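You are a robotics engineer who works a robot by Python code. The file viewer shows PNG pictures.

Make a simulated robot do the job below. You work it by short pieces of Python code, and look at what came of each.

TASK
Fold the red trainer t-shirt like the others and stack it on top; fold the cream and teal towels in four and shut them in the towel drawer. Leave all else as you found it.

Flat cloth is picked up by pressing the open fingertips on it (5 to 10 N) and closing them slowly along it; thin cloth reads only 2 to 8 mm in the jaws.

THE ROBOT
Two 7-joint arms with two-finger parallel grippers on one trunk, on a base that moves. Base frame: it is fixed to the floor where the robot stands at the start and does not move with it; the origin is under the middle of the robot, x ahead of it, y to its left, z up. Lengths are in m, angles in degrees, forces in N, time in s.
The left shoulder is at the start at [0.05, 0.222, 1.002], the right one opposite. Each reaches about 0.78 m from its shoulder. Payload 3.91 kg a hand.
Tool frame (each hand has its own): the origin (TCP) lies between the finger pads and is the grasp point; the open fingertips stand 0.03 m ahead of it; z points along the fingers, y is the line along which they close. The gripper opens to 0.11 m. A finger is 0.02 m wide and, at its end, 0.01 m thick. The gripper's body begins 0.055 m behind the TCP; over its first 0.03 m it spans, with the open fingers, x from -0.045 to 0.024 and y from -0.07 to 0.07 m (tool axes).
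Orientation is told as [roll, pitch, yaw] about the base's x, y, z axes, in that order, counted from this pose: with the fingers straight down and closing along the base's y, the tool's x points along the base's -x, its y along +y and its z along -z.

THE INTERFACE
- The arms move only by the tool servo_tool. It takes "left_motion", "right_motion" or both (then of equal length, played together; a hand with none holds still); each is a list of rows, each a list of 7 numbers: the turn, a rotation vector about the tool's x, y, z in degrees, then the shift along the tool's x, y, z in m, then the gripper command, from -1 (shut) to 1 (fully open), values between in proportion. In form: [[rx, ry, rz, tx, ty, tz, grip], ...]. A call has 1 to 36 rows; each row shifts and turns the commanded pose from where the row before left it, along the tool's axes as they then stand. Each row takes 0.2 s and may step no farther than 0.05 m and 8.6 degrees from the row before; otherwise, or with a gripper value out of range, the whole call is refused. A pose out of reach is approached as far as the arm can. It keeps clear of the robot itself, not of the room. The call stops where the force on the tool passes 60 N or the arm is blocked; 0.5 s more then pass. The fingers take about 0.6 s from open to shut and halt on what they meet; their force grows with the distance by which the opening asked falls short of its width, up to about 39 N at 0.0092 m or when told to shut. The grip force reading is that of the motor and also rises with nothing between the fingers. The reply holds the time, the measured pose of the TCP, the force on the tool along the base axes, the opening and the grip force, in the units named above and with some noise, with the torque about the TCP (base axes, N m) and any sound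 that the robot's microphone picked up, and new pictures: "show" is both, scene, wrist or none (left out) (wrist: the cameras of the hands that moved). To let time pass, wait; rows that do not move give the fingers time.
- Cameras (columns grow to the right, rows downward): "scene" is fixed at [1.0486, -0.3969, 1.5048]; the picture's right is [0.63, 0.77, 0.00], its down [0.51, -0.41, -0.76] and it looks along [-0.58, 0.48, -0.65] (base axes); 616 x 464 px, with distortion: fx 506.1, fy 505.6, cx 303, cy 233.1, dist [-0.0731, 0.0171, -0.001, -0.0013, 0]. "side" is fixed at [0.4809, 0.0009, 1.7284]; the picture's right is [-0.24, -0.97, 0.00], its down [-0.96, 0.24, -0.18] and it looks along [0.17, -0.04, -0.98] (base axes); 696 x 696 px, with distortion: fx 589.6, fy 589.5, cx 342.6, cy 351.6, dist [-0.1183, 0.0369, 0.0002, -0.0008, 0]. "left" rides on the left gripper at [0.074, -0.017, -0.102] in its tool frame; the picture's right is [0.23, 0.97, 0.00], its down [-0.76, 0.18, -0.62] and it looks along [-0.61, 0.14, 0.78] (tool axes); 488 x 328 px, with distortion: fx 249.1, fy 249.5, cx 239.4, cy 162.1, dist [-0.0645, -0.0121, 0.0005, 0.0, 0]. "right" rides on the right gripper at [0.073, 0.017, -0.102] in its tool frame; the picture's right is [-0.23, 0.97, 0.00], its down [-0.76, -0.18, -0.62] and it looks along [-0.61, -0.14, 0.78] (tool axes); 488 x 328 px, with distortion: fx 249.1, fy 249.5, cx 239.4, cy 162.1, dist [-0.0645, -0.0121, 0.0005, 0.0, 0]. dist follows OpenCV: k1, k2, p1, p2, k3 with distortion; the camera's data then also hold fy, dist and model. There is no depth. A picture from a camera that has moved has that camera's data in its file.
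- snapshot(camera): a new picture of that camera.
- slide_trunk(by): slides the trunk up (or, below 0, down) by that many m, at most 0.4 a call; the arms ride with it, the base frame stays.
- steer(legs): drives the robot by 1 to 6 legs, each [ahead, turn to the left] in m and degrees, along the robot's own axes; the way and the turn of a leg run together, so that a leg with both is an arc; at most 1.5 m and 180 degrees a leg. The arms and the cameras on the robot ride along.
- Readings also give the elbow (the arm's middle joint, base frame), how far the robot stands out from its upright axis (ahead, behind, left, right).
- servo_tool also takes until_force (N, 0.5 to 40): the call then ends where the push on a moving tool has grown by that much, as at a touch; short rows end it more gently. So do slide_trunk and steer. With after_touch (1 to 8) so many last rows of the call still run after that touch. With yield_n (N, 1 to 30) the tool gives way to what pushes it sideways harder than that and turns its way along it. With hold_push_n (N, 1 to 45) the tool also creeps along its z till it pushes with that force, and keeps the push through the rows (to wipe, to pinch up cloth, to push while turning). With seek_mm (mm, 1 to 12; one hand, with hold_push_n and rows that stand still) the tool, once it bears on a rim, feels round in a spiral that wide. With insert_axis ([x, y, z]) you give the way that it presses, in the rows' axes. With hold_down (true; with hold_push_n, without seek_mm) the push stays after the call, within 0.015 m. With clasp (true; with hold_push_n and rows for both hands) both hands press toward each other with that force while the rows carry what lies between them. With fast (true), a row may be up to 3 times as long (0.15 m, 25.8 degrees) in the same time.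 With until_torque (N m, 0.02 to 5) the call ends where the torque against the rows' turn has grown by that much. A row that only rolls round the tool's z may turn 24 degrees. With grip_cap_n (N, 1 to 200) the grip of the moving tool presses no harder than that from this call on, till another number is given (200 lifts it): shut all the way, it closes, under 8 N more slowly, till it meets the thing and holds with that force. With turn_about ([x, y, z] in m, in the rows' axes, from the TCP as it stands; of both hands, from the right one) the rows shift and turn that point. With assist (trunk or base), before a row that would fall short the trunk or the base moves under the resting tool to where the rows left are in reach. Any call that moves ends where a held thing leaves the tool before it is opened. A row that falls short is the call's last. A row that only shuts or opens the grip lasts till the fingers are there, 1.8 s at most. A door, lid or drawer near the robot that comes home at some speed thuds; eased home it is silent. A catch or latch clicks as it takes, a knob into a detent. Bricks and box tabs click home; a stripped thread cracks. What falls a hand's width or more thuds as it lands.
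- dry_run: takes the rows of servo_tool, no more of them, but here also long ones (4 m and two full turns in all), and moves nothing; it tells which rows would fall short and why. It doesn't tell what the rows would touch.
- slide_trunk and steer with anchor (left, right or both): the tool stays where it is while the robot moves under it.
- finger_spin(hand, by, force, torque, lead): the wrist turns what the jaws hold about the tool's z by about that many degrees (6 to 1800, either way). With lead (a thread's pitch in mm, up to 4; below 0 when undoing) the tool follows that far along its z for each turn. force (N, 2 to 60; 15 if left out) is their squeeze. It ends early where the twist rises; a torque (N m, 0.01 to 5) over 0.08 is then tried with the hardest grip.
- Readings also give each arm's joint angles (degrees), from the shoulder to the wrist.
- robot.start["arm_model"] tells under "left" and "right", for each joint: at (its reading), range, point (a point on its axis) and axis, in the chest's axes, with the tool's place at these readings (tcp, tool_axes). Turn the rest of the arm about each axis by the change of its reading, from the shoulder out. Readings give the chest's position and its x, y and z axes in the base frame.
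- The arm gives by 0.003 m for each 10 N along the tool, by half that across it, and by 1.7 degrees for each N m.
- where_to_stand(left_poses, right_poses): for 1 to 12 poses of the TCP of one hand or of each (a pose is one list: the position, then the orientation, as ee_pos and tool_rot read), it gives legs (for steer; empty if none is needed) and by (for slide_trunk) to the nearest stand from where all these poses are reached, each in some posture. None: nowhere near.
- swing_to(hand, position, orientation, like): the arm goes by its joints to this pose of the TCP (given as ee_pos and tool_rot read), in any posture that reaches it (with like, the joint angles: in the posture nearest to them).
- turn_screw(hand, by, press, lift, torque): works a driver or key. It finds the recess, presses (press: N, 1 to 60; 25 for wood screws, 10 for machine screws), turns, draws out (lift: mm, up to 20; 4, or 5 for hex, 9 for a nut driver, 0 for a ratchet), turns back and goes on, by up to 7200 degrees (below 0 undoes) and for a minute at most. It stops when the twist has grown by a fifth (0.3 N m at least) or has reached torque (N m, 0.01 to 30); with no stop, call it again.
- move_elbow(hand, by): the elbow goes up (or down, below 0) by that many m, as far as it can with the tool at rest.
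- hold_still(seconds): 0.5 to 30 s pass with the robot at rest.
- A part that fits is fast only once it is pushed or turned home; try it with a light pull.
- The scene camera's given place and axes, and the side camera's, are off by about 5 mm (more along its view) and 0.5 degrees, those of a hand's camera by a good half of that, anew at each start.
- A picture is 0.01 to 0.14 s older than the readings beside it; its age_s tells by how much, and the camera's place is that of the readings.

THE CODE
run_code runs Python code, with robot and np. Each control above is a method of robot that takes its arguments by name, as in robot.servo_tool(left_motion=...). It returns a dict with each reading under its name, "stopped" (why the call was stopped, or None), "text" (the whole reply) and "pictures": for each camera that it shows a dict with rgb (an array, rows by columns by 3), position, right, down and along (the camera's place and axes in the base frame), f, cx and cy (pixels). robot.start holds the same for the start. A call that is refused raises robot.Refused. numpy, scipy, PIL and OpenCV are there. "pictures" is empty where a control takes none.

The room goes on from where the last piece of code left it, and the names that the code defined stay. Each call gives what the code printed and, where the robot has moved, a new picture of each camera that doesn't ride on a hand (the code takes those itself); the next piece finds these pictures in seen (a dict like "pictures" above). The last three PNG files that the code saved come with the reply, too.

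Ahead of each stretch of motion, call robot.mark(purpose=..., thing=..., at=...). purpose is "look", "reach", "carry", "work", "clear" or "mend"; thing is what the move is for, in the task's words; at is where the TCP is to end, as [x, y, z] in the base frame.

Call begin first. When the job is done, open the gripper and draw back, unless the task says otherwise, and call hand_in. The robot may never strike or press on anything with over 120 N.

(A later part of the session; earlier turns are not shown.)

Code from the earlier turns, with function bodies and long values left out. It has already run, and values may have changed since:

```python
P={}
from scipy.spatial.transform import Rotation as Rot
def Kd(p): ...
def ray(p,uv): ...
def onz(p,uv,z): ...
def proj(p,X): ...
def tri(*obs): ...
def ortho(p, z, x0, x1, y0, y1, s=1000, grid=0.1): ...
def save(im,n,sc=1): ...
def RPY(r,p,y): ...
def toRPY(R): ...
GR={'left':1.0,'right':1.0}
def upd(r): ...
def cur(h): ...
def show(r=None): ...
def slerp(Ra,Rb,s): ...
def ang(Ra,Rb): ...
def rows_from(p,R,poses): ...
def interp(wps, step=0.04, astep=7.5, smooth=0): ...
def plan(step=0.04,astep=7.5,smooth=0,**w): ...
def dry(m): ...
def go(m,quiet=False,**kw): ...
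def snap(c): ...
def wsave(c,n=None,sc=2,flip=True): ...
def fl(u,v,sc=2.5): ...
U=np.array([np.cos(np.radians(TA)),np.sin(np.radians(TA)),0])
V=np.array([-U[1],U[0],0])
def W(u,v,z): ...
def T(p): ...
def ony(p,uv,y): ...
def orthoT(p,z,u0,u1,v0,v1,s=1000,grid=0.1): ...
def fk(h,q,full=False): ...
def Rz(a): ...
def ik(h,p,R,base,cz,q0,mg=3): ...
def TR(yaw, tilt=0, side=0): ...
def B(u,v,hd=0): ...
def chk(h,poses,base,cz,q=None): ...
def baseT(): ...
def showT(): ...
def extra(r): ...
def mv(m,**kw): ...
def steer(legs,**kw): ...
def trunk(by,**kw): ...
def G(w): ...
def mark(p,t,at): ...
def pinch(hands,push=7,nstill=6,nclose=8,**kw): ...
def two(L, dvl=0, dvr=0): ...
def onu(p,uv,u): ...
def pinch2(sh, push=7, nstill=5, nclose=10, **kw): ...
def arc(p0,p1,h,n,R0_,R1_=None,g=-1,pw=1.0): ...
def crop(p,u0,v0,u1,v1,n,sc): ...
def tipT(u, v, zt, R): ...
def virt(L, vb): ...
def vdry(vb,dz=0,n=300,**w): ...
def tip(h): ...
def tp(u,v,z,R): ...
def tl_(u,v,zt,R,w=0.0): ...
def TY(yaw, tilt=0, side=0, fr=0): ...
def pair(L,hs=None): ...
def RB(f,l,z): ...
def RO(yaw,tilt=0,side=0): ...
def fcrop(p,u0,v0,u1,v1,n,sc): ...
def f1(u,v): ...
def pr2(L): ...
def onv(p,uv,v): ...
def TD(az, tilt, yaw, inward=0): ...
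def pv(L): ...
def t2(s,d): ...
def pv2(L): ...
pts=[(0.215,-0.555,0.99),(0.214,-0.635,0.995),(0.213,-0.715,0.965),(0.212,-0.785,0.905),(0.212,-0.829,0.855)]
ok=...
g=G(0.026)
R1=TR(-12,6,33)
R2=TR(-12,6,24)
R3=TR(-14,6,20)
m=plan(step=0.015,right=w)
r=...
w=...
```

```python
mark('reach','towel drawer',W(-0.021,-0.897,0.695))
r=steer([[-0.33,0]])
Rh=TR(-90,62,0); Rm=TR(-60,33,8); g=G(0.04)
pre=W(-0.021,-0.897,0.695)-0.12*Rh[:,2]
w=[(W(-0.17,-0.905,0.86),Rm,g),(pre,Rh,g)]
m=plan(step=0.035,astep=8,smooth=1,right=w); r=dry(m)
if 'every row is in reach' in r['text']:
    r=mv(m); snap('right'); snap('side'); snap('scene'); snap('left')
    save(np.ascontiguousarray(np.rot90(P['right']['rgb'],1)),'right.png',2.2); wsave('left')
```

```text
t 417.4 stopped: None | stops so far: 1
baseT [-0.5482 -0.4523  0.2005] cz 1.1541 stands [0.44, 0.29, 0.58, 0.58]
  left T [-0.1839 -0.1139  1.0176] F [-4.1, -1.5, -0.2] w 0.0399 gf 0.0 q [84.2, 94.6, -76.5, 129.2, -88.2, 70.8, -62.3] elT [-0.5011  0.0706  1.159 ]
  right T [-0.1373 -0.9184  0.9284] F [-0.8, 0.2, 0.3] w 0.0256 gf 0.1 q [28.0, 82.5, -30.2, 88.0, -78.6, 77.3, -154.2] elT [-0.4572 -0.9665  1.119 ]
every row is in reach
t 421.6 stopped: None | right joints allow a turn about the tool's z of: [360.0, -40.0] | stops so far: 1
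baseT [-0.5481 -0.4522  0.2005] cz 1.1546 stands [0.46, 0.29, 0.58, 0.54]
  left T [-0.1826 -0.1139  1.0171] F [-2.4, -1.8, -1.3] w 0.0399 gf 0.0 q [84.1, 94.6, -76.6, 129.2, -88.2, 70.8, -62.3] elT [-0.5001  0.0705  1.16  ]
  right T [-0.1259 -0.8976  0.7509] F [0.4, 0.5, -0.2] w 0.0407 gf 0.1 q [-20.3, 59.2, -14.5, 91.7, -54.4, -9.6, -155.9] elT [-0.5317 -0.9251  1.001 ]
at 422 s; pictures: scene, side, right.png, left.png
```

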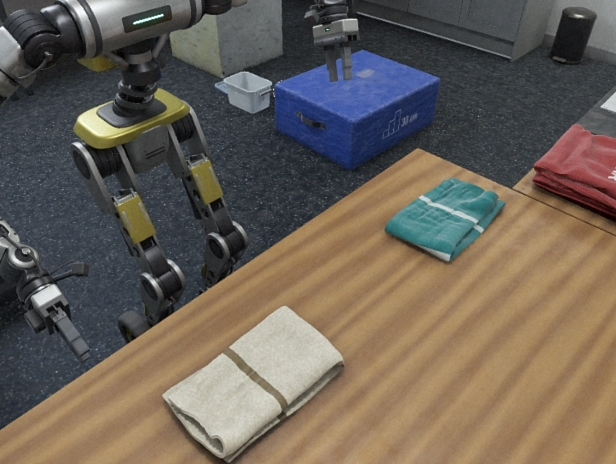

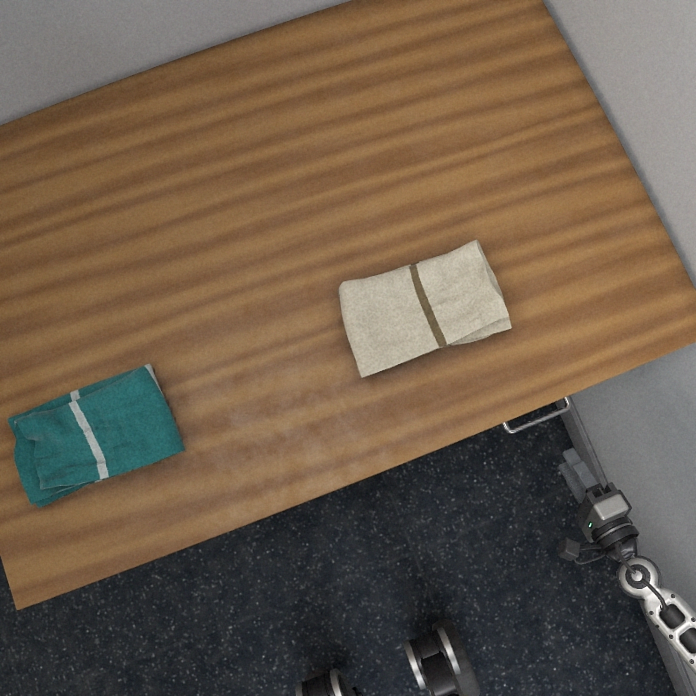

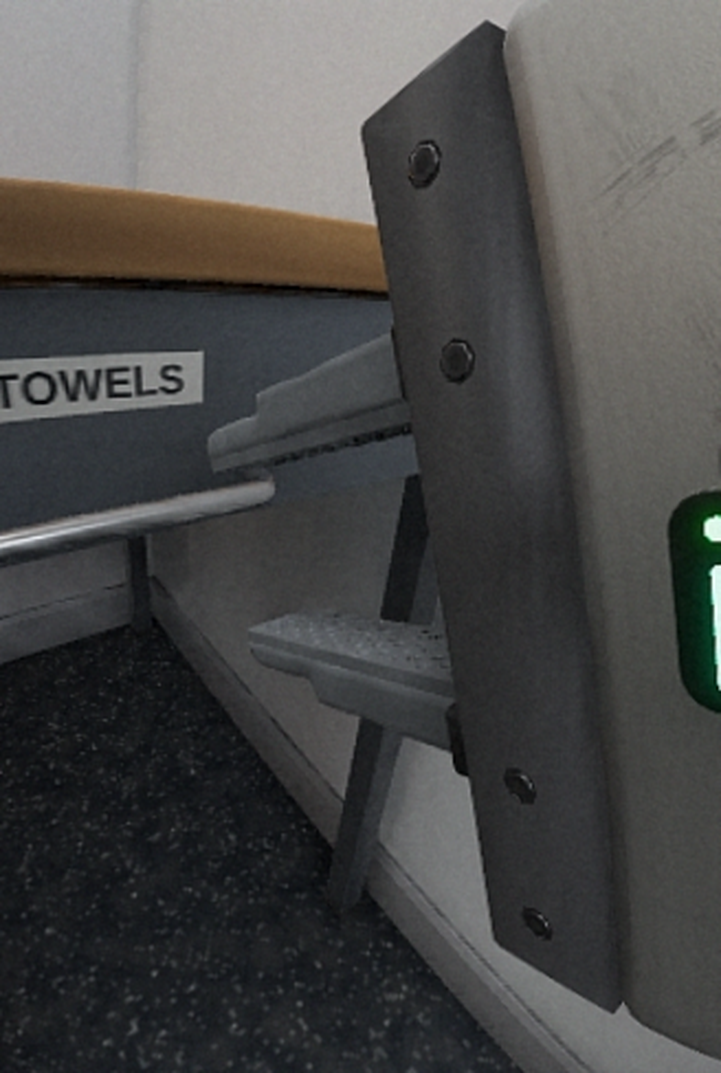

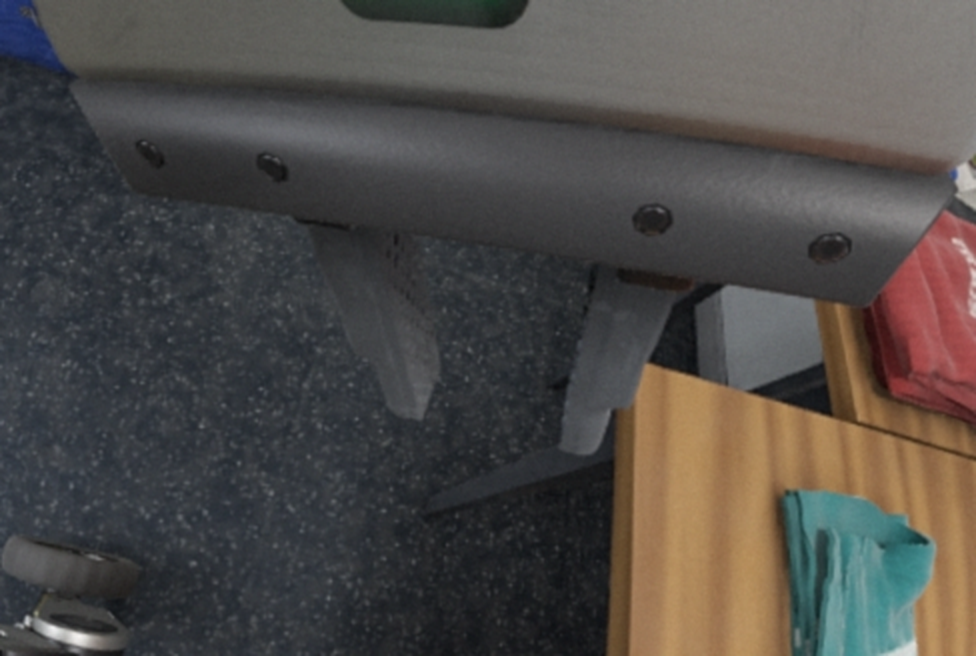

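```python
def rr(x,y,s=2.2): return (487-y/s,x/s)
crop(P['side'],485,380,595,450,'d.png',8)
X,e=tri((P['right'],rr(268,491)),(P['side'],(568.5,407.5))); print(T(X),e); hb=T(X)
print(onu(P['right'],rr(0,548),hb[0]),onu(P['right'],rr(130,520),hb[0]))
print('table edge top',onu(P['right'],rr(0,180),0.0),onu(P['right'],rr(370,225),0.0),'under',onu(P['right'],rr(0,280),0.0))
for uf in (0.005,0.015,0.025): print(uf,'front bottom',onu(P['right'],rr(300,498),uf),onu(P['right'],rr(405,474),uf),'post',onu(P['right'],rr(240,478),uf))
save(np.ascontiguousarray(np.rot90(np.clip(P['right']['rgb'].astype(float)*1.8,0,255).astype(np.uint8),1))[100:320,0:220],'right.png',4.4)
```

```text
[-0.0203 -0.9497  0.7084] [0.0017, 0.0017]
[-0.0203 -0.8411  0.7075] [-0.0203 -0.8861  0.7077]
table edge top [ 0.     -0.8592  0.8184] [ 0.     -1.0047  0.8189] under [-0.     -0.8566  0.7898]
0.005 front bottom [ 0.005  -0.9849  0.6858] [ 0.005  -1.064   0.6868] post [ 0.005  -0.948   0.7039]
0.015 front bottom [ 0.015  -0.9924  0.6798] [ 0.015  -1.0752  0.6808] post [ 0.015  -0.9538  0.6987]
0.025 front bottom [ 0.025  -0.9999  0.6738] [ 0.025  -1.0864  0.6749] post [ 0.025  -0.9596  0.6936]
at 422 s; pictures: d.png, right.png
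```

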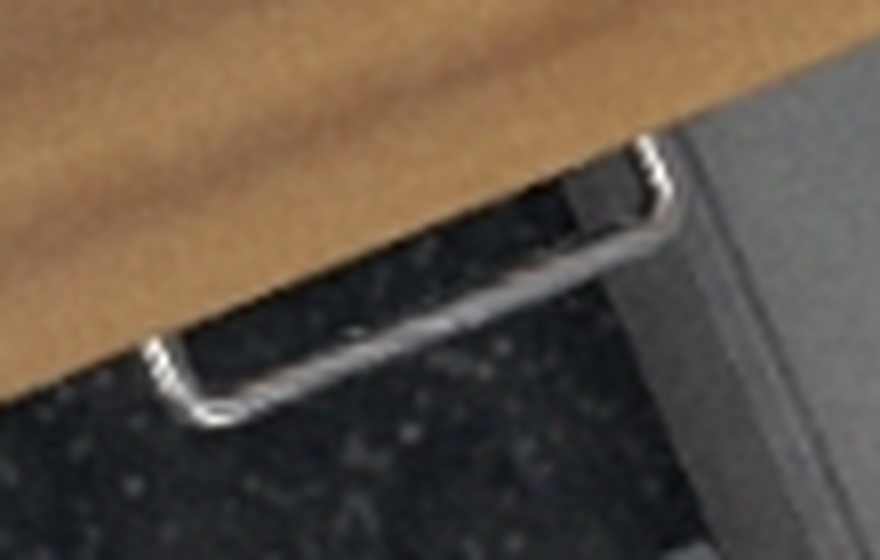

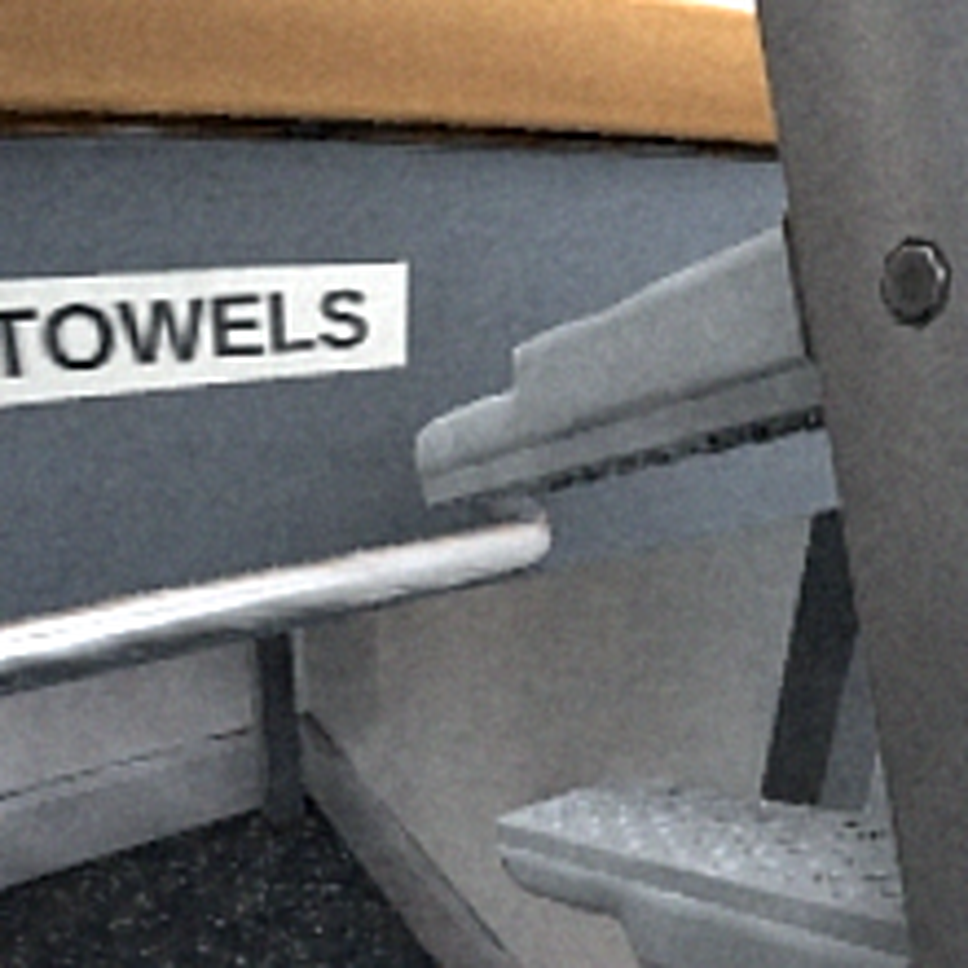

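```python
print('label centre',onv(P['right'],rr(100,383),-0.891))
Rh=TR(-90,72,0); bar=W(-0.0203,-0.891,0.708); g=G(0.03)
gp=bar-0.016*Rh[:,2]
mark('reach','towel drawer',gp)
w=[(gp-0.045*Rh[:,2],Rh,g)]
r=mv(plan(step=0.03,astep=6,right=w))
r=mv(plan(step=0.012,right=[(gp,Rh,g)]),until_force=7)
snap('right'); save(np.ascontiguousarray(np.rot90(np.clip(P['right']['rgb'].astype(float)*1.4,0,255).astype(np.uint8),1)),'a.png',2.2)
if not r['stopped']:
    p,R=cur('right')
    r=mv(plan(right=[(p,R,G(0.018)),(p,R,-1),(p,R,-1)]))
    snap('right'); save(np.ascontiguousarray(np.rot90(np.clip(P['right']['rgb'].astype(float)*1.4,0,255).astype(np.uint8),1)),'right.png',2.2)
```

```text
label centre [ 0.0196 -0.891   0.7494]
t 423.5 stopped: None | right joints allow a turn about the tool's z of: [360.0, 0.0] | stops so far: 1
baseT [-0.5482 -0.4522  0.2005] cz 1.1546 stands [0.5, 0.29, 0.58, 0.49]
  left T [-0.1825 -0.1139  1.0171] F [-2.1, -0.7, -0.7] w 0.0399 gf 0.0 q [84.1, 94.6, -76.6, 129.2, -88.2, 70.8, -62.3] elT [-0.5001  0.0705  1.16  ]
  right T [-0.0785 -0.8913  0.7278] F [0.3, 0.0, 0.6] w 0.0302 gf 0.2 q [-4.5, 14.3, 25.4, 75.1, -90.5, 28.0, -172.1] elT [-0.4997 -0.7547  0.868 ]
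t 424.7 stopped: None | right hand out of reach, approached as far as the arm can: row 1 (row 1: joint 7 at its end (1 is at the shoulder); short by 0.009 m and 0.0 degrees) | right joints allow a turn about the tool's z of: [340.0, 0.0] | stops so far: 1
baseT [-0.5482 -0.4523  0.2005] cz 1.1546 stands [0.51, 0.29, 0.58, 0.48]
  left T [-0.1826 -0.1139  1.017 ] F [-2.2, -0.6, -0.7] w 0.0399 gf 0.1 q [84.1, 94.6, -76.6, 129.2, -88.2, 70.8, -62.3] elT [-0.5001  0.0705  1.16  ]
  right T [-0.0762 -0.8907  0.7265] F [0.7, 0.0, -0.2] w 0.0302 gf 0.0 q [-4.0, 14.3, 25.3, 74.5, -90.4, 27.9, -172.5] elT [-0.4976 -0.754   0.868 ]
t 425.9 stopped: None | right joints allow a turn about the tool's z of: [340.0, 0.0] | stops so far: 1
baseT [-0.5482 -0.4523  0.2005] cz 1.1546 stands [0.5, 0.29, 0.58, 0.48]
  left T [-0.1827 -0.114   1.017 ] F [-2.1, -0.7, -0.7] w 0.0399 gf 0.0 q [84.1, 94.6, -76.6, 129.2, -88.2, 70.8, -62.3] elT [-0.5001  0.0705  1.16  ]
  right T [-0.0764 -0.8907  0.7264] F [0.7, 0.1, -0.1] w 0.0 gf 29.1 q [-4.0, 14.3, 25.3, 74.5, -90.3, 27.9, -172.5] elT [-0.4976 -0.754   0.868 ]
at 426 s; pictures: scene, side, a.png, right.png
```

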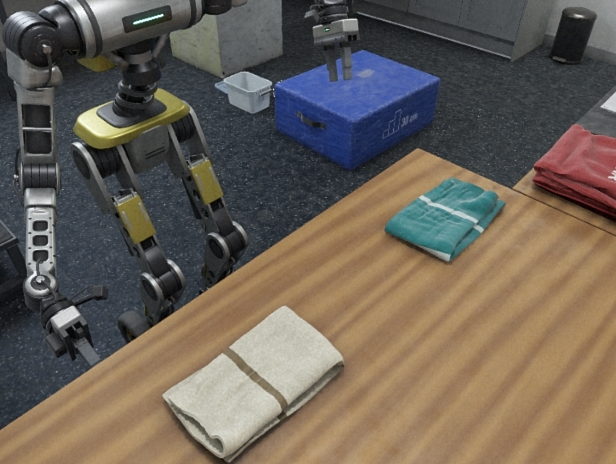

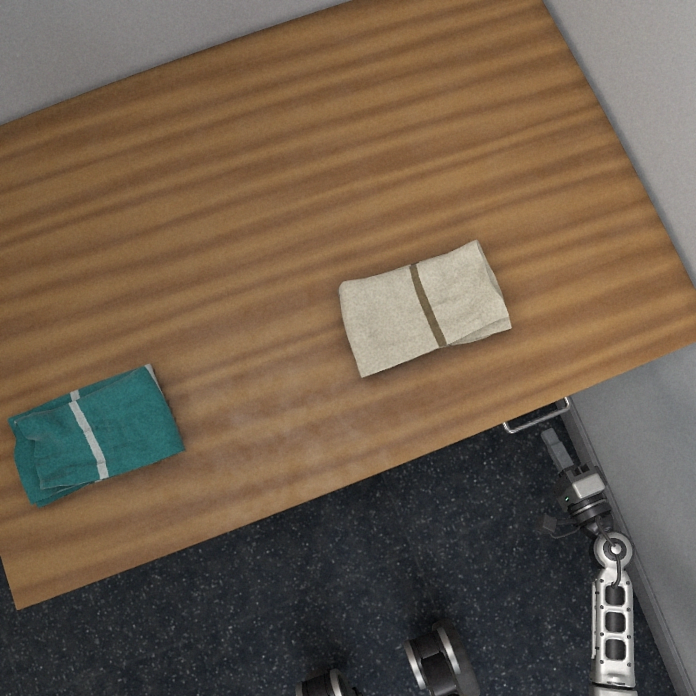

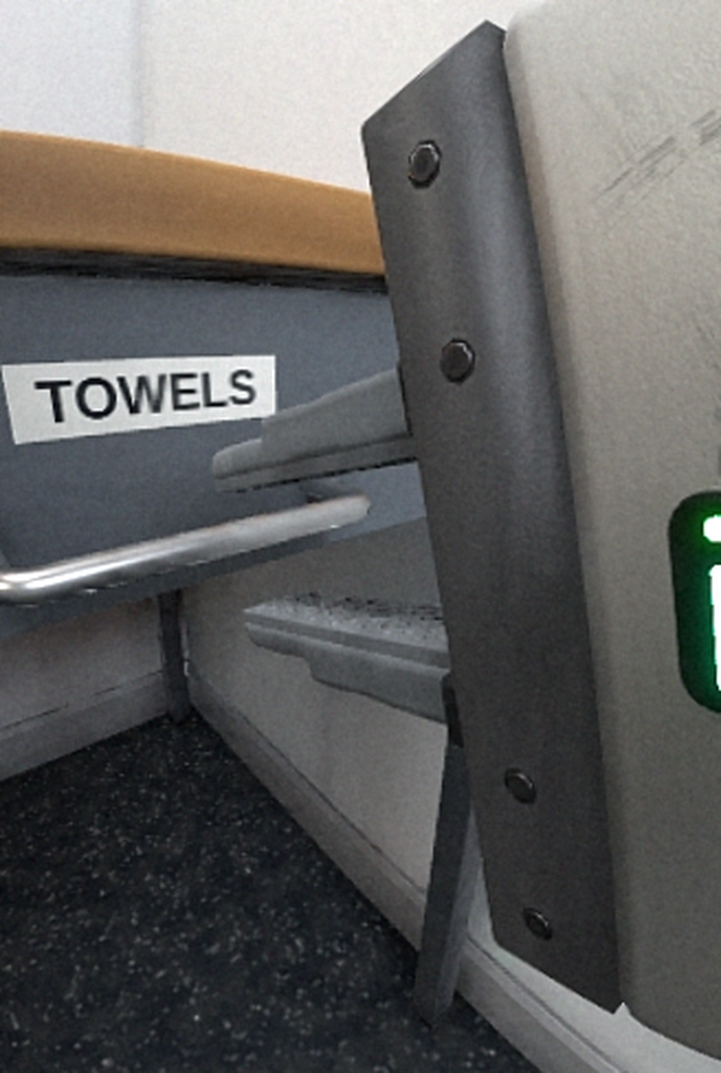

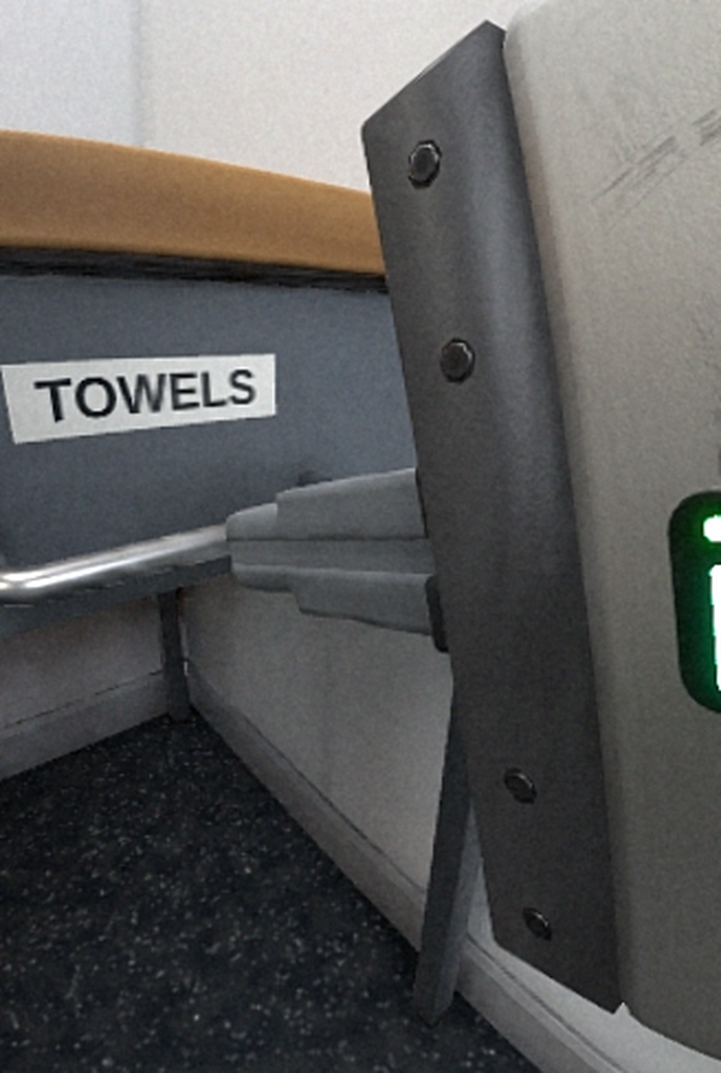

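```python
def okd(m):
    return 'every row is in reach' in robot.dry_run(**m)['text']
def go(m,quiet=False,**kw):
    n=len(next(iter(m.values())))
    for i in range(0,n,36):
        r=upd(robot.servo_tool(**{k:v[i:i+36] for k,v in m.items()},**kw))
        for k,v in m.items(): GR[k.split('_')[0]]=v[min(i+35,n-1)][6]
        if not r['stopped'] and 'out of reach' in r['text']: r['stopped']='short'
        if r['stopped']: break
    return r
p,R=cur('right')
for tl in (45,55,65,80):
  out=[]
  for az in (-25,-12,0,12,25):
    Rh=TD(az,tl,-90+0) 
    # keep the pads along the bar: turn about the closing axis instead of the vertical
    R_=TR(-90,tl,0); Rh=R_@Rot.from_euler('y',az,degrees=True).as_matrix()
    gp=bar-0.016*Rh[:,2]
    m=plan(step=0.04,astep=8,right=[(gp-0.04*Rh[:,2],Rh),(gp,Rh),(gp-0.32*U,Rh)])
    t=robot.dry_run(**m)['text']; out.append((az,round(float(Rh[:,2]@V),2),'OK' if 'every row' in t else t[28:75]))
  print(tl,out)
```

```text
45 [(-25, -0.42, ' row 4, 5 (row 4: joint 5 at its end (1 is at t'), (-12, -0.21, 'OK'), (0, 0.0, 'OK'), (12, 0.21, 'OK'), (25, 0.42, 'OK')]
55 [(-25, -0.42, " row 3, 4 (row 3: the arm would meet the robot'"), (-12, -0.21, 'OK'), (0, -0.0, 'OK'), (12, 0.21, 'OK'), (25, 0.42, ' row 13 (row 13: joint 7 at its end (1 is at th')]
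65 [(-25, -0.42, " row 4 (row 4: the arm would meet the robot's b"), (-12, -0.21, 'OK'), (0, -0.0, ' row 8, 9, 10 (row 8: joint 7 at its end (1 is '), (12, 0.21, ' row 8, 9, 10, 11 (row 8: joint 7 at its end (1'), (25, 0.42, ' row 3, 4, 5, 8, 9, 10, 11, 12, 13 (row 3: join')]
80 [(-25, -0.42, ' row 1, 2, 3, 4, 5, 7, 8, 9, 10, 11, 12, 13 (ro'), (-12, -0.21, ' row 1, 2, 3, 6, 7, 8, 9, 10, 11 (row 1: joint '), (0, 0.0, ' row 1, 2, 3, 6, 7, 8, 9, 10, 11 (row 1: joint '), (12, 0.21, ' row 1, 2, 3, 7, 8, 9, 10, 11 (row 1: joint 7 a'), (25, 0.42, ' row 1, 2, 3, 4, 5, 9, 10, 11, 12, 13 (row 1: j')]
at 426 s; pictures: scene, side
```

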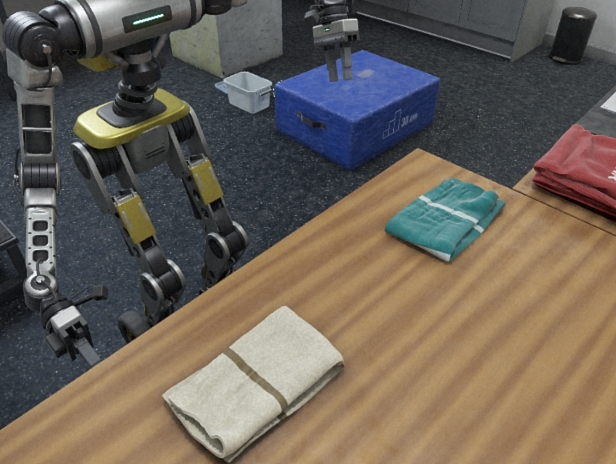

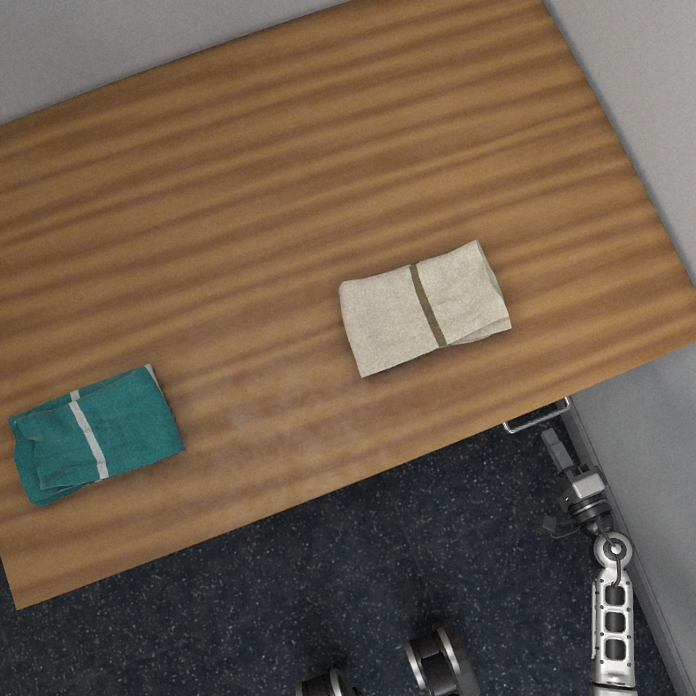

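```python
print('label',onv(P['right'],rr(158,394),-0.891), onu(P['right'],rr(2,367),0.018),onu(P['right'],rr(275,354),0.018))
Rh=TR(-90,48,0); gp=bar-0.014*Rh[:,2]; g=G(0.03)
m1=plan(step=0.02,astep=6,right=[(gp-0.035*Rh[:,2],Rh,g)])
print(okd(plan(step=0.02,astep=6,right=[(gp-0.035*Rh[:,2],Rh,g),(gp,Rh,g),(gp-0.32*U,Rh,g)])))
mark('mend','towel drawer',gp)
r=mv(m1)
if not r['stopped']:
    r=mv(plan(step=0.012,right=[(gp,Rh,g)]),until_force=8)
if not r['stopped']:
    p,R=cur('right')
    r=mv(plan(right=[(p,R,G(0.018)),(p,R,-1),(p,R,-1)]))
snap('right'); save(np.ascontiguousarray(np.rot90(np.clip(P['right']['rgb'].astype(float)*1.4,0,255).astype(np.uint8),1)),'right.png',2.2)
```

```text
label [ 0.0239 -0.891   0.7493] [ 0.018  -0.843   0.7612] [ 0.018  -0.9356  0.7621]
True
t 427.1 stopped: None | right joints allow a turn about the tool's z of: [330.0, -140.0] | stops so far: 1
baseT [-0.5482 -0.4523  0.1005] cz 1.1546 stands [0.53, 0.29, 0.58, 0.49]
  left T [-0.1826 -0.114   1.017 ] F [-2.1, -0.7, -0.7] w 0.0399 gf 0.2 q [84.1, 94.6, -76.6, 129.2, -88.2, 70.8, -62.3] elT [-0.5001  0.0705  1.16  ]
  right T [-0.0564 -0.8914  0.7406] F [0.5, 0.7, -0.2] w 0.03 gf 0.2 q [1.9, 21.8, 17.9, 82.1, -140.2, 46.3, -116.9] elT [-0.4675 -0.7889  0.881 ]
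t 429.0 stopped: None | right joints allow a turn about the tool's z of: [330.0, -140.0] | stops so far: 1
baseT [-0.5482 -0.4523  0.1005] cz 1.1546 stands [0.56, 0.29, 0.58, 0.49]
  left T [-0.1827 -0.114   1.0171] F [-2.1, -0.7, -0.7] w 0.0399 gf 0.1 q [84.1, 94.6, -76.6, 129.2, -88.2, 70.8, -62.3] elT [-0.5001  0.0705  1.16  ]
  right T [-0.0306 -0.8907  0.718 ] F [-0.3, 0.4, -0.1] w 0.03 gf 0.0 q [8.0, 22.0, 14.4, 71.6, -138.9, 41.8, -120.7] elT [-0.4383 -0.7885  0.886 ]
t 429.7 stopped: None | right joints allow a turn about the tool's z of: [330.0, -140.0] | stops so far: 1
baseT [-0.5482 -0.4523  0.1005] cz 1.1545 stands [0.55, 0.29, 0.58, 0.49]
  left T [-0.1827 -0.1141  1.0171] F [-2.1, -0.7, -0.7] w 0.0399 gf 0.0 q [84.1, 94.6, -76.6, 129.2, -88.2, 70.8, -62.3] elT [-0.5001  0.0705  1.16  ]
  right T [-0.0313 -0.8906  0.7169] F [-2.4, 0.4, 0.3] w 0.0097 gf 38.9 q [8.0, 22.0, 14.3, 71.5, -138.8, 41.8, -120.9] elT [-0.4383 -0.7885  0.886 ]
at 430 s; pictures: scene, side, right.png
```

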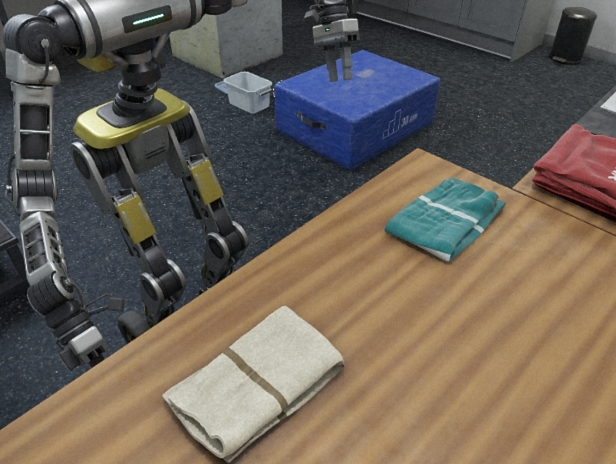

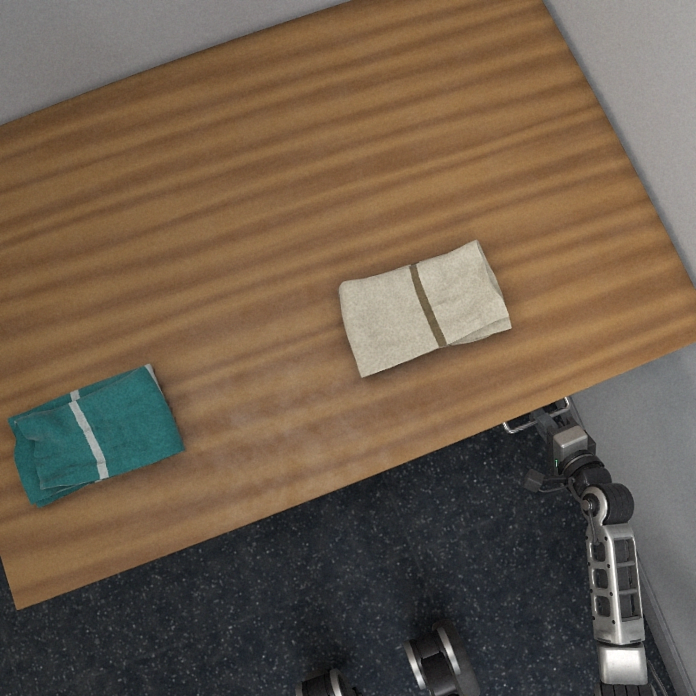

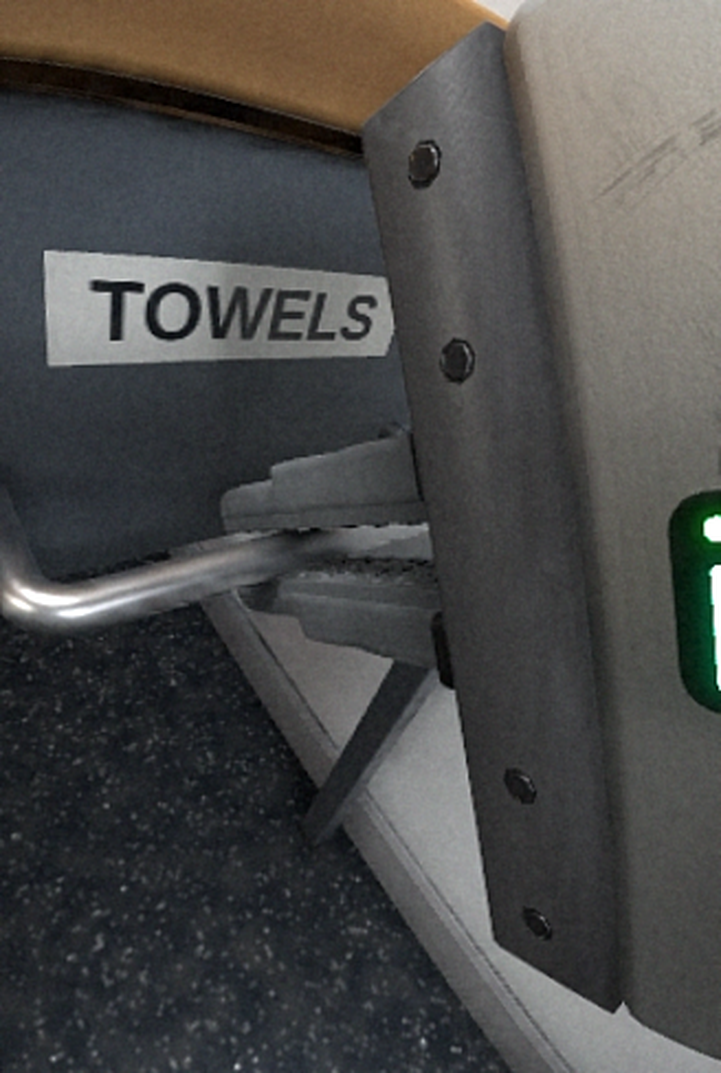

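```python
p,R=cur('right'); pshut=p.copy()
ds=[0.003,0.008,0.016,0.028,0.044,0.064,0.086,0.108,0.13,0.152,0.174,0.194,0.21,0.22]
mark('work','towel drawer',p-0.30*U)
r=mv(plan(step=0.03,right=[(p-d*U,R,-1) for d in ds]),yield_n=10)
print(r['text'][-400:])
snap('side');snap('scene'); save(orthoT(P['side'],0.78,-0.4,0.1,-1.22,-0.55,s=1400),'o.png')
```

```text
t 433.0 stopped: None | right joints allow a turn about the tool's z of: [120.0, -110.0] | stops so far: 1
baseT [-0.5481 -0.4522  0.2005] cz 1.1546 stands [0.4, 0.29, 0.58, 0.49]
  left T [-0.1816 -0.1144  1.0168] F [-1.9, -1.2, 1.0] w 0.0399 gf 0.0 q [84.1, 94.6, -76.6, 129.2, -88.2, 70.8, -62.3] elT [-0.5001  0.0705  1.16  ]
  right T [-0.2425 -0.8917  0.7169] F [17.2, -2.6, 0.7] w 0.0097 gf 39.2 q [-36.7, 22.0, 26.0, 102.9, -120.1, 32.3, -126.3] elT [-0.6444 -0.7924  0.925 ]
9, -120.1, 32.3, -126.3]
right_elbow: [-0.174, -0.323, 0.925]
right joints allow a turn about the tool's z of: [120.0, -110.0]
trunk travel left (down, up): [-0.396, 0.086]
robot x, y, heading: [-0.1199, 0.0264, 7.2]
stands out: [0.4, 0.29, 0.58, 0.49]
chest position: [-0.1169, 0.028, 1.1546]
chest axes: [[0.9924, 0.1228, -0.0014], [-0.1228, 0.9924, 0.0008], [0.0015, -0.0006, 1.0]]
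stops so far: 1
at 433 s; pictures: scene, side, o.png
```

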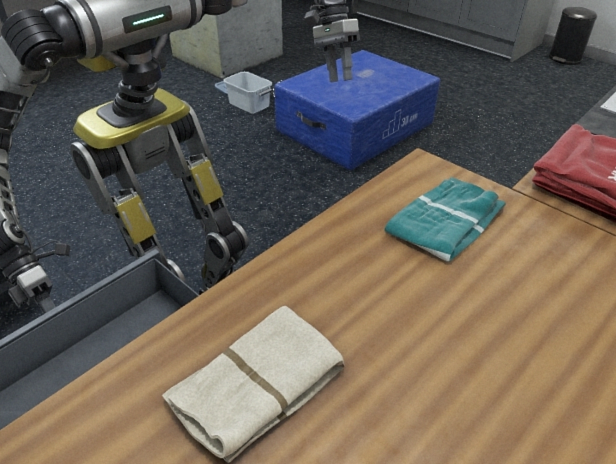

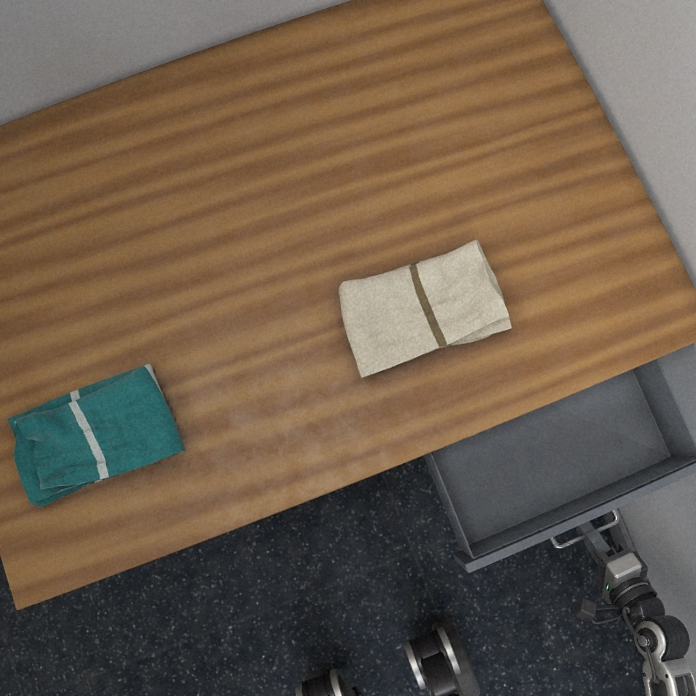

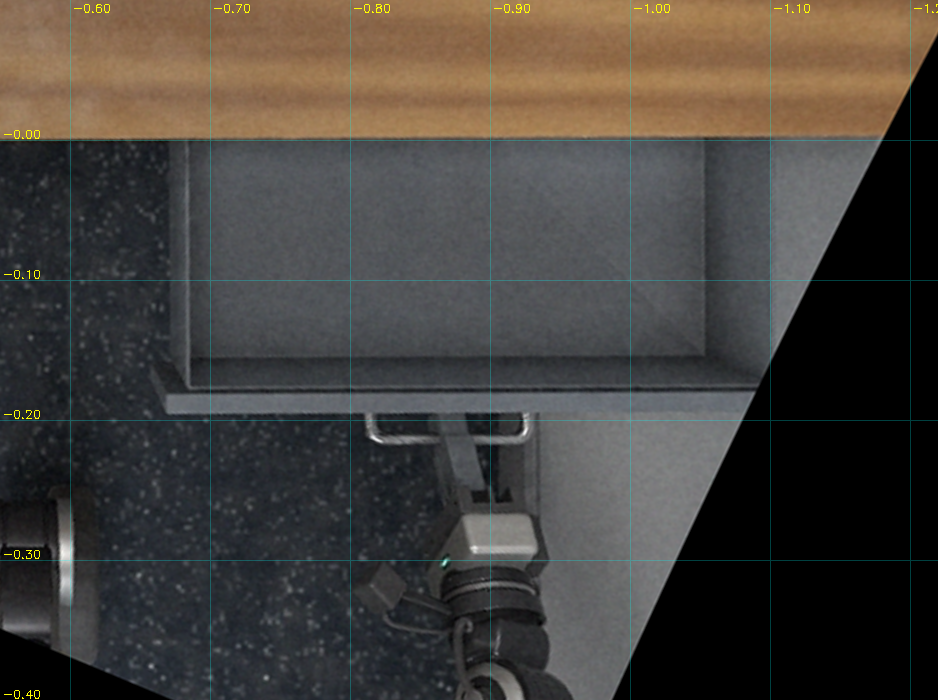

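```python
p,R=cur('right')
for d in (0.17,0.15,0.13,0.11,0.09):
    m=plan(step=0.01,right=[(p-d*U,R,-1)])
    if okd(m): break
print(d)
r=mv(m,until_force=14)
print([l for l in r['text'].split('\n') if 'sound' in l or 'heard' in l])
snap('side');snap('scene'); save(orthoT(P['side'],0.78,-0.45,0.1,-1.22,-0.55,s=1400),'o.png')
```

```text
0.17
t 440.1 stopped: stopped in row 17 (right hand): the force on the tool changed by as much as was asked; the commanded pose now lies on the row's line, as far along as the tool got | right joints allow a turn about the tool's z of: [350.0, 0.0] | stops so far: 1 | stopped in row 17 (right hand): the force on the tool changed by as much as was asked; the commanded pose now lies on the row's line, as far along as the tool got
baseT [-0.5485 -0.4521  0.1005] cz 1.154 stands [0.4, 0.29, 0.58, 0.49]
  left T [-0.1824 -0.1142  1.0167] F [-0.7, -1.3, 0.6] w 0.0399 gf 0.1 q [84.2, 94.6, -76.5, 129.2, -88.2, 70.9, -62.3] elT [-0.5001  0.0705  1.159 ]
  right T [-0.392  -0.8923  0.7171] F [4.8, -1.1, 0.7] w 0.0097 gf 39.1 q [-56.8, 9.2, 37.5, 106.3, -86.3, 33.4, -164.9] elT [-0.7317 -0.7323  0.981 ]
[]
at 440 s; pictures: scene, side, o.png
```

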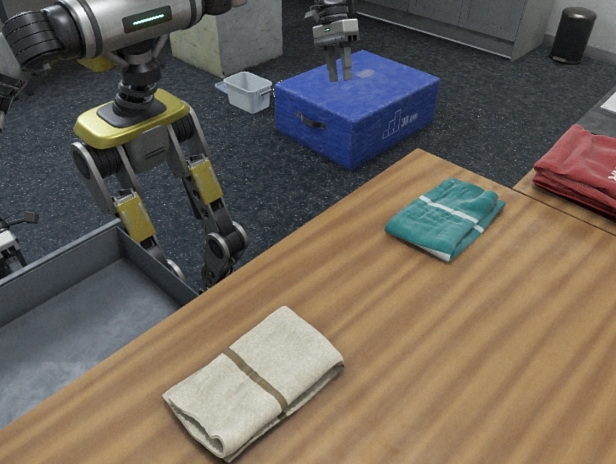

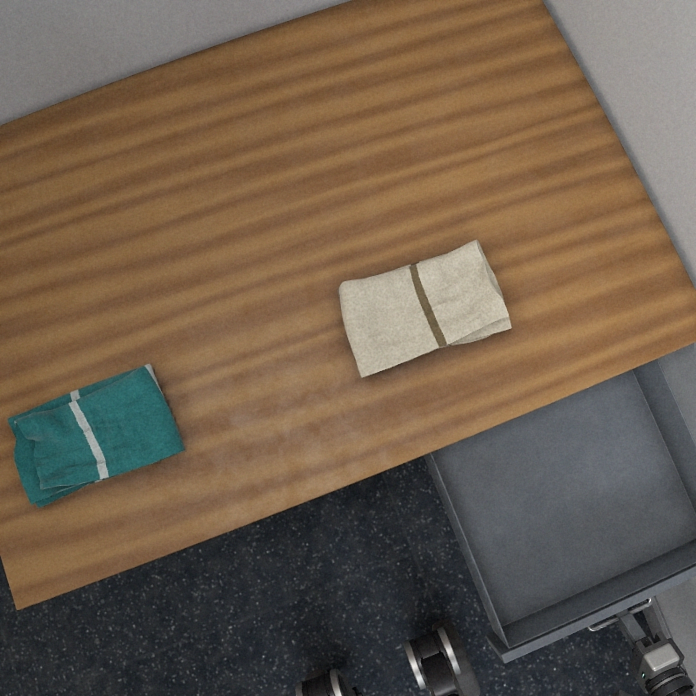

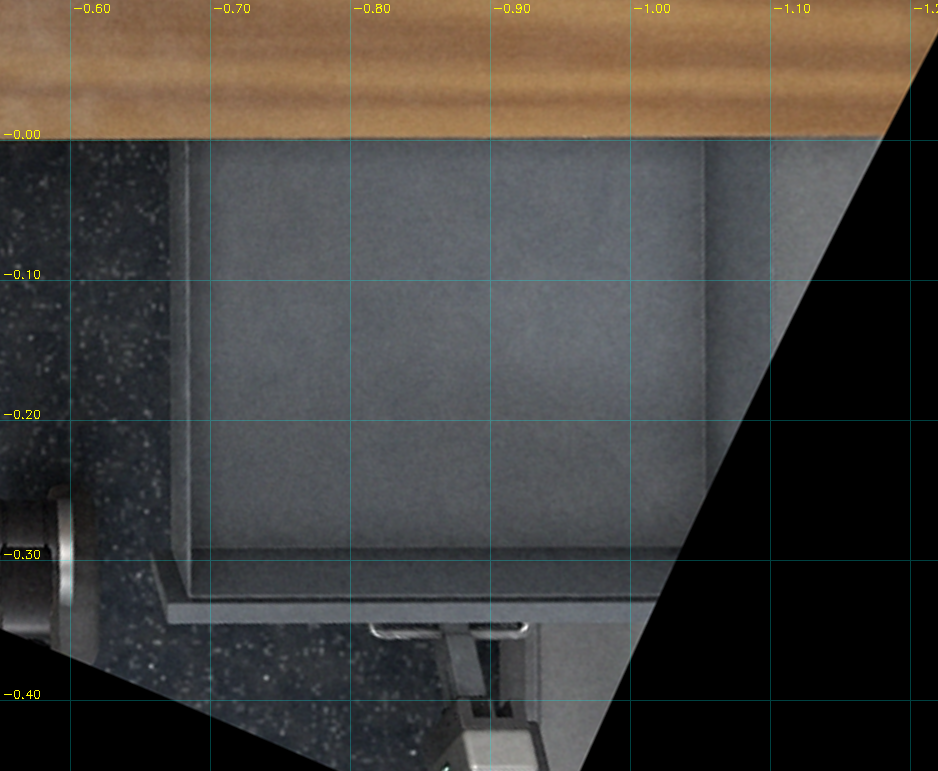

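```python
popen=cur('right')[0].copy()
print('rim/floor', [T(onz(P['side'],uv,0.69)) for uv in [(636,372),(692,536)]])
p,R=cur('right'); g=G(0.03); g5=G(0.05)
RgR=TR(-180,6,-8); RgL=TR(180,6,8)
wr=[(p,R,g),(p-0.04*R[:,2],R,g),(W(-0.36,-0.89,0.87),TR(-105,28,0),g5),(W(-0.18,-0.78,0.94),TR(-145,15,-4),g5),(tp(0.015,-0.632,0.91,RgR),RgR,g5)]
pl,Rl=cur('left')
wl=[(pl,Rl),(pl,Rl),(W(-0.13,-0.17,1.0),TR(110,18,-5),g5),(W(-0.06,-0.25,0.97),TR(145,12,2),g5),(tp(0.01,-0.32,0.91,RgL),RgL,g5)]
mA=plan(step=0.04,astep=8,smooth=1,left=wl,right=wr); print(len(mA['left_motion'])); dry(mA)
def layp(h,v):
    yw=90 if h=='left' else -90
    return [(tp(u,v,z,TR(yw,tl,0)),TR(yw,tl,0)) for u,z,tl in [(-0.08,1.05,28),(-0.06,0.945,28),(-0.12,0.89,24),(-0.2,0.80,15),(-0.275,0.725,6)]]
for vb in [(-0.548,-0.452,-25),(-0.548,-0.452,-35),(-0.50,-0.452,-30),(-0.50,-0.452,-40)]:
    for h,v in (('left',-0.797),('right',-0.99)):
        print(h,end=' ')
        c=cur(h); pre=[(W(-0.1,-0.5,1.1),TR(90,20,0))] if h=='left' else [(W(-0.3,-0.9,1.0),TR(-90,30,0))]
        vdry(vb,0,n=200,**{h:pre+layp(h,v)})
```

```text
rim/floor [array([-0.0101, -1.1054,  0.69  ]), array([-0.3163, -1.0787,  0.69  ])]
19
every row is in reach
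left (-0.548, -0.452, -25) 0 9 left hand would fall short: row 5, 6, 7, 8, 9 (row 5: joint 2 at its end (1 is at the shoulder); short by 0.009 m and 0.0 degrees
right (-0.548, -0.452, -25) 0 10 every row is in reach
left (-0.548, -0.452, -35) 0 9 every row is in reach
right (-0.548, -0.452, -35) 0 10 every row is in reach
left (-0.5, -0.452, -30) 0 9 left hand would fall short: row 9 (row 9: the arm would meet the robot's body; short by 0.06 m and 5.0 degrees
right (-0.5, -0.452, -30) 0 10 every row is in reach
left (-0.5, -0.452, -40) 0 9 every row is in reach
right (-0.5, -0.452, -40) 0 10 every row is in reach
at 440 s; pictures: scene, side
```

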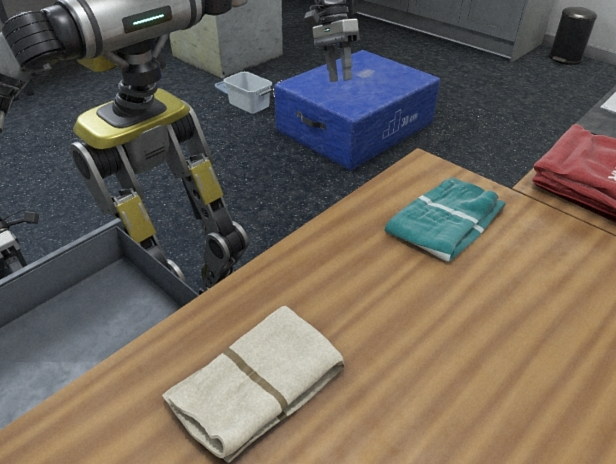

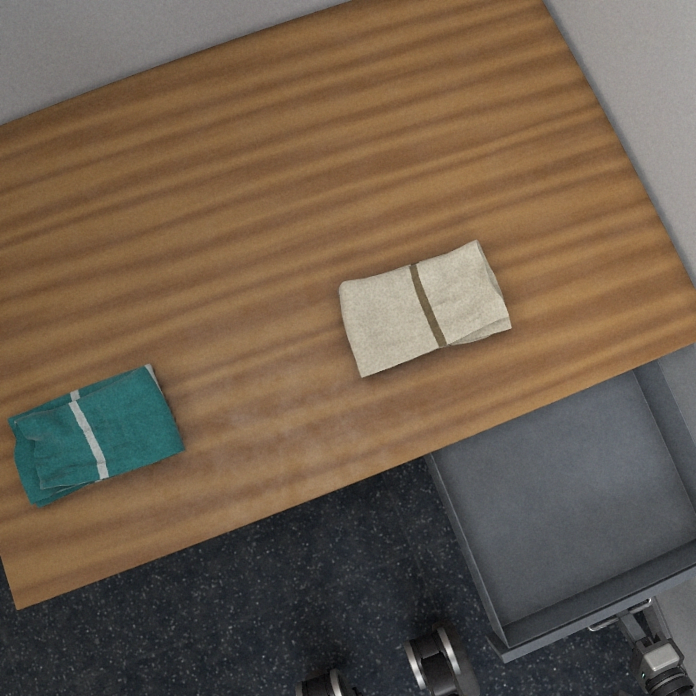

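```python
p,R=cur('right')
wr=[(p,R,g),(p,R,g),(p-0.045*R[:,2],R,g),(W(-0.415,-0.89,0.85),TR(-98,32,0),g5),(W(-0.33,-0.86,0.91),TR(-115,24,-2),g5),(W(-0.16,-0.76,0.945),TR(-150,14,-4),g5),(tp(0.015,-0.632,0.91,RgR),RgR,g5)]
wl=[(pl,Rl),(pl,Rl),(pl,Rl),(W(-0.16,-0.14,1.01),TR(98,20,-8),g5),(W(-0.12,-0.18,1.0),TR(118,17,-4),g5),(W(-0.06,-0.25,0.97),TR(150,12,2),g5),(tp(0.01,-0.32,0.91,RgL),RgL,g5)]
mA=plan(step=0.04,astep=8,smooth=0,left=wl,right=wr); print(len(mA['left_motion']))
if okd(mA):
    mark('clear','towel drawer',wr[-1][0]); r=mv(mA)
    snap('side'); save(orthoT(P['side'],0.78,-0.45,0.1,-1.22,-0.55,s=1400),'o.png')
```

```text
22
at 440 s; pictures: scene, side
```

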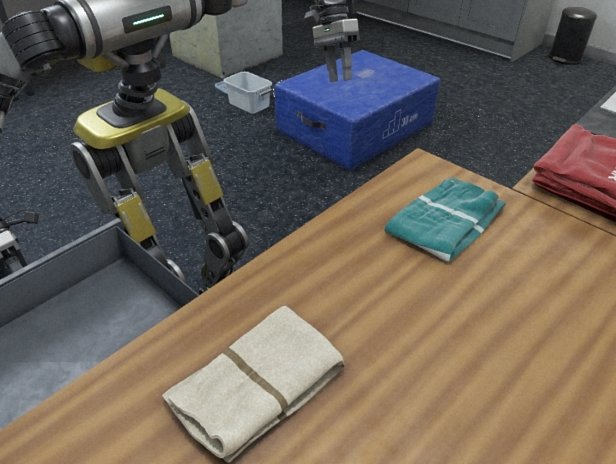

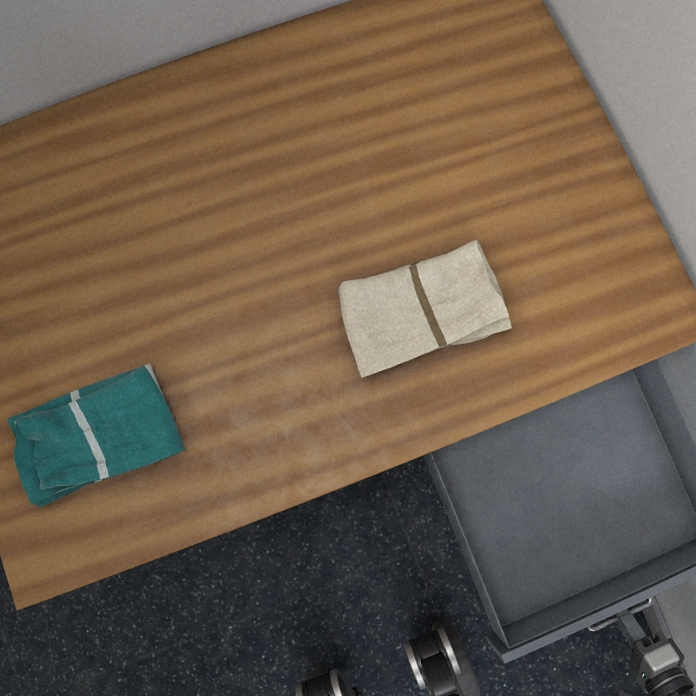

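```python
dry(mA)
good=None
for a,b in [((-0.405,-0.89,0.84,-105,28),(-0.32,-0.87,0.90,-118,22)),((-0.405,-0.91,0.84,-105,32),(-0.31,-0.88,0.90,-118,22)),((-0.405,-0.92,0.84,-105,25),(-0.30,-0.88,0.89,-118,18)),((-0.395,-0.89,0.84,-110,20),(-0.29,-0.86,0.89,-122,16))]:
    wr=[(p,R,g),(p,R,g),(p-0.04*R[:,2],R,g),(W(*a[:3]),TR(a[3],a[4],0),g5),(W(*b[:3]),TR(b[3],b[4],-2),g5),(W(-0.15,-0.76,0.94),TR(-150,13,-4),g5),(tp(0.015,-0.632,0.91,RgR),RgR,g5)]
    mA=plan(step=0.04,astep=8,smooth=0,left=wl,right=wr); t=robot.dry_run(**mA)['text']; print(a,t[:160])
    if 'every row' in t: good=mA; break
```

```text
right hand would fall short: row 10, 11, 12, 13, 14, 15, 16, 17, 18, 19, 20, 21, 22 (row 10: joint 4 at its end (1 is at the shoulder); short by 0.032 m and 5.0 degrees; another posture of the arm reaches the last pose; with assist the robot looks for a place from which the rows are in reach)
(-0.405, -0.89, 0.84, -105, 28) every row is in reach
at 440 s; pictures: scene, side
```

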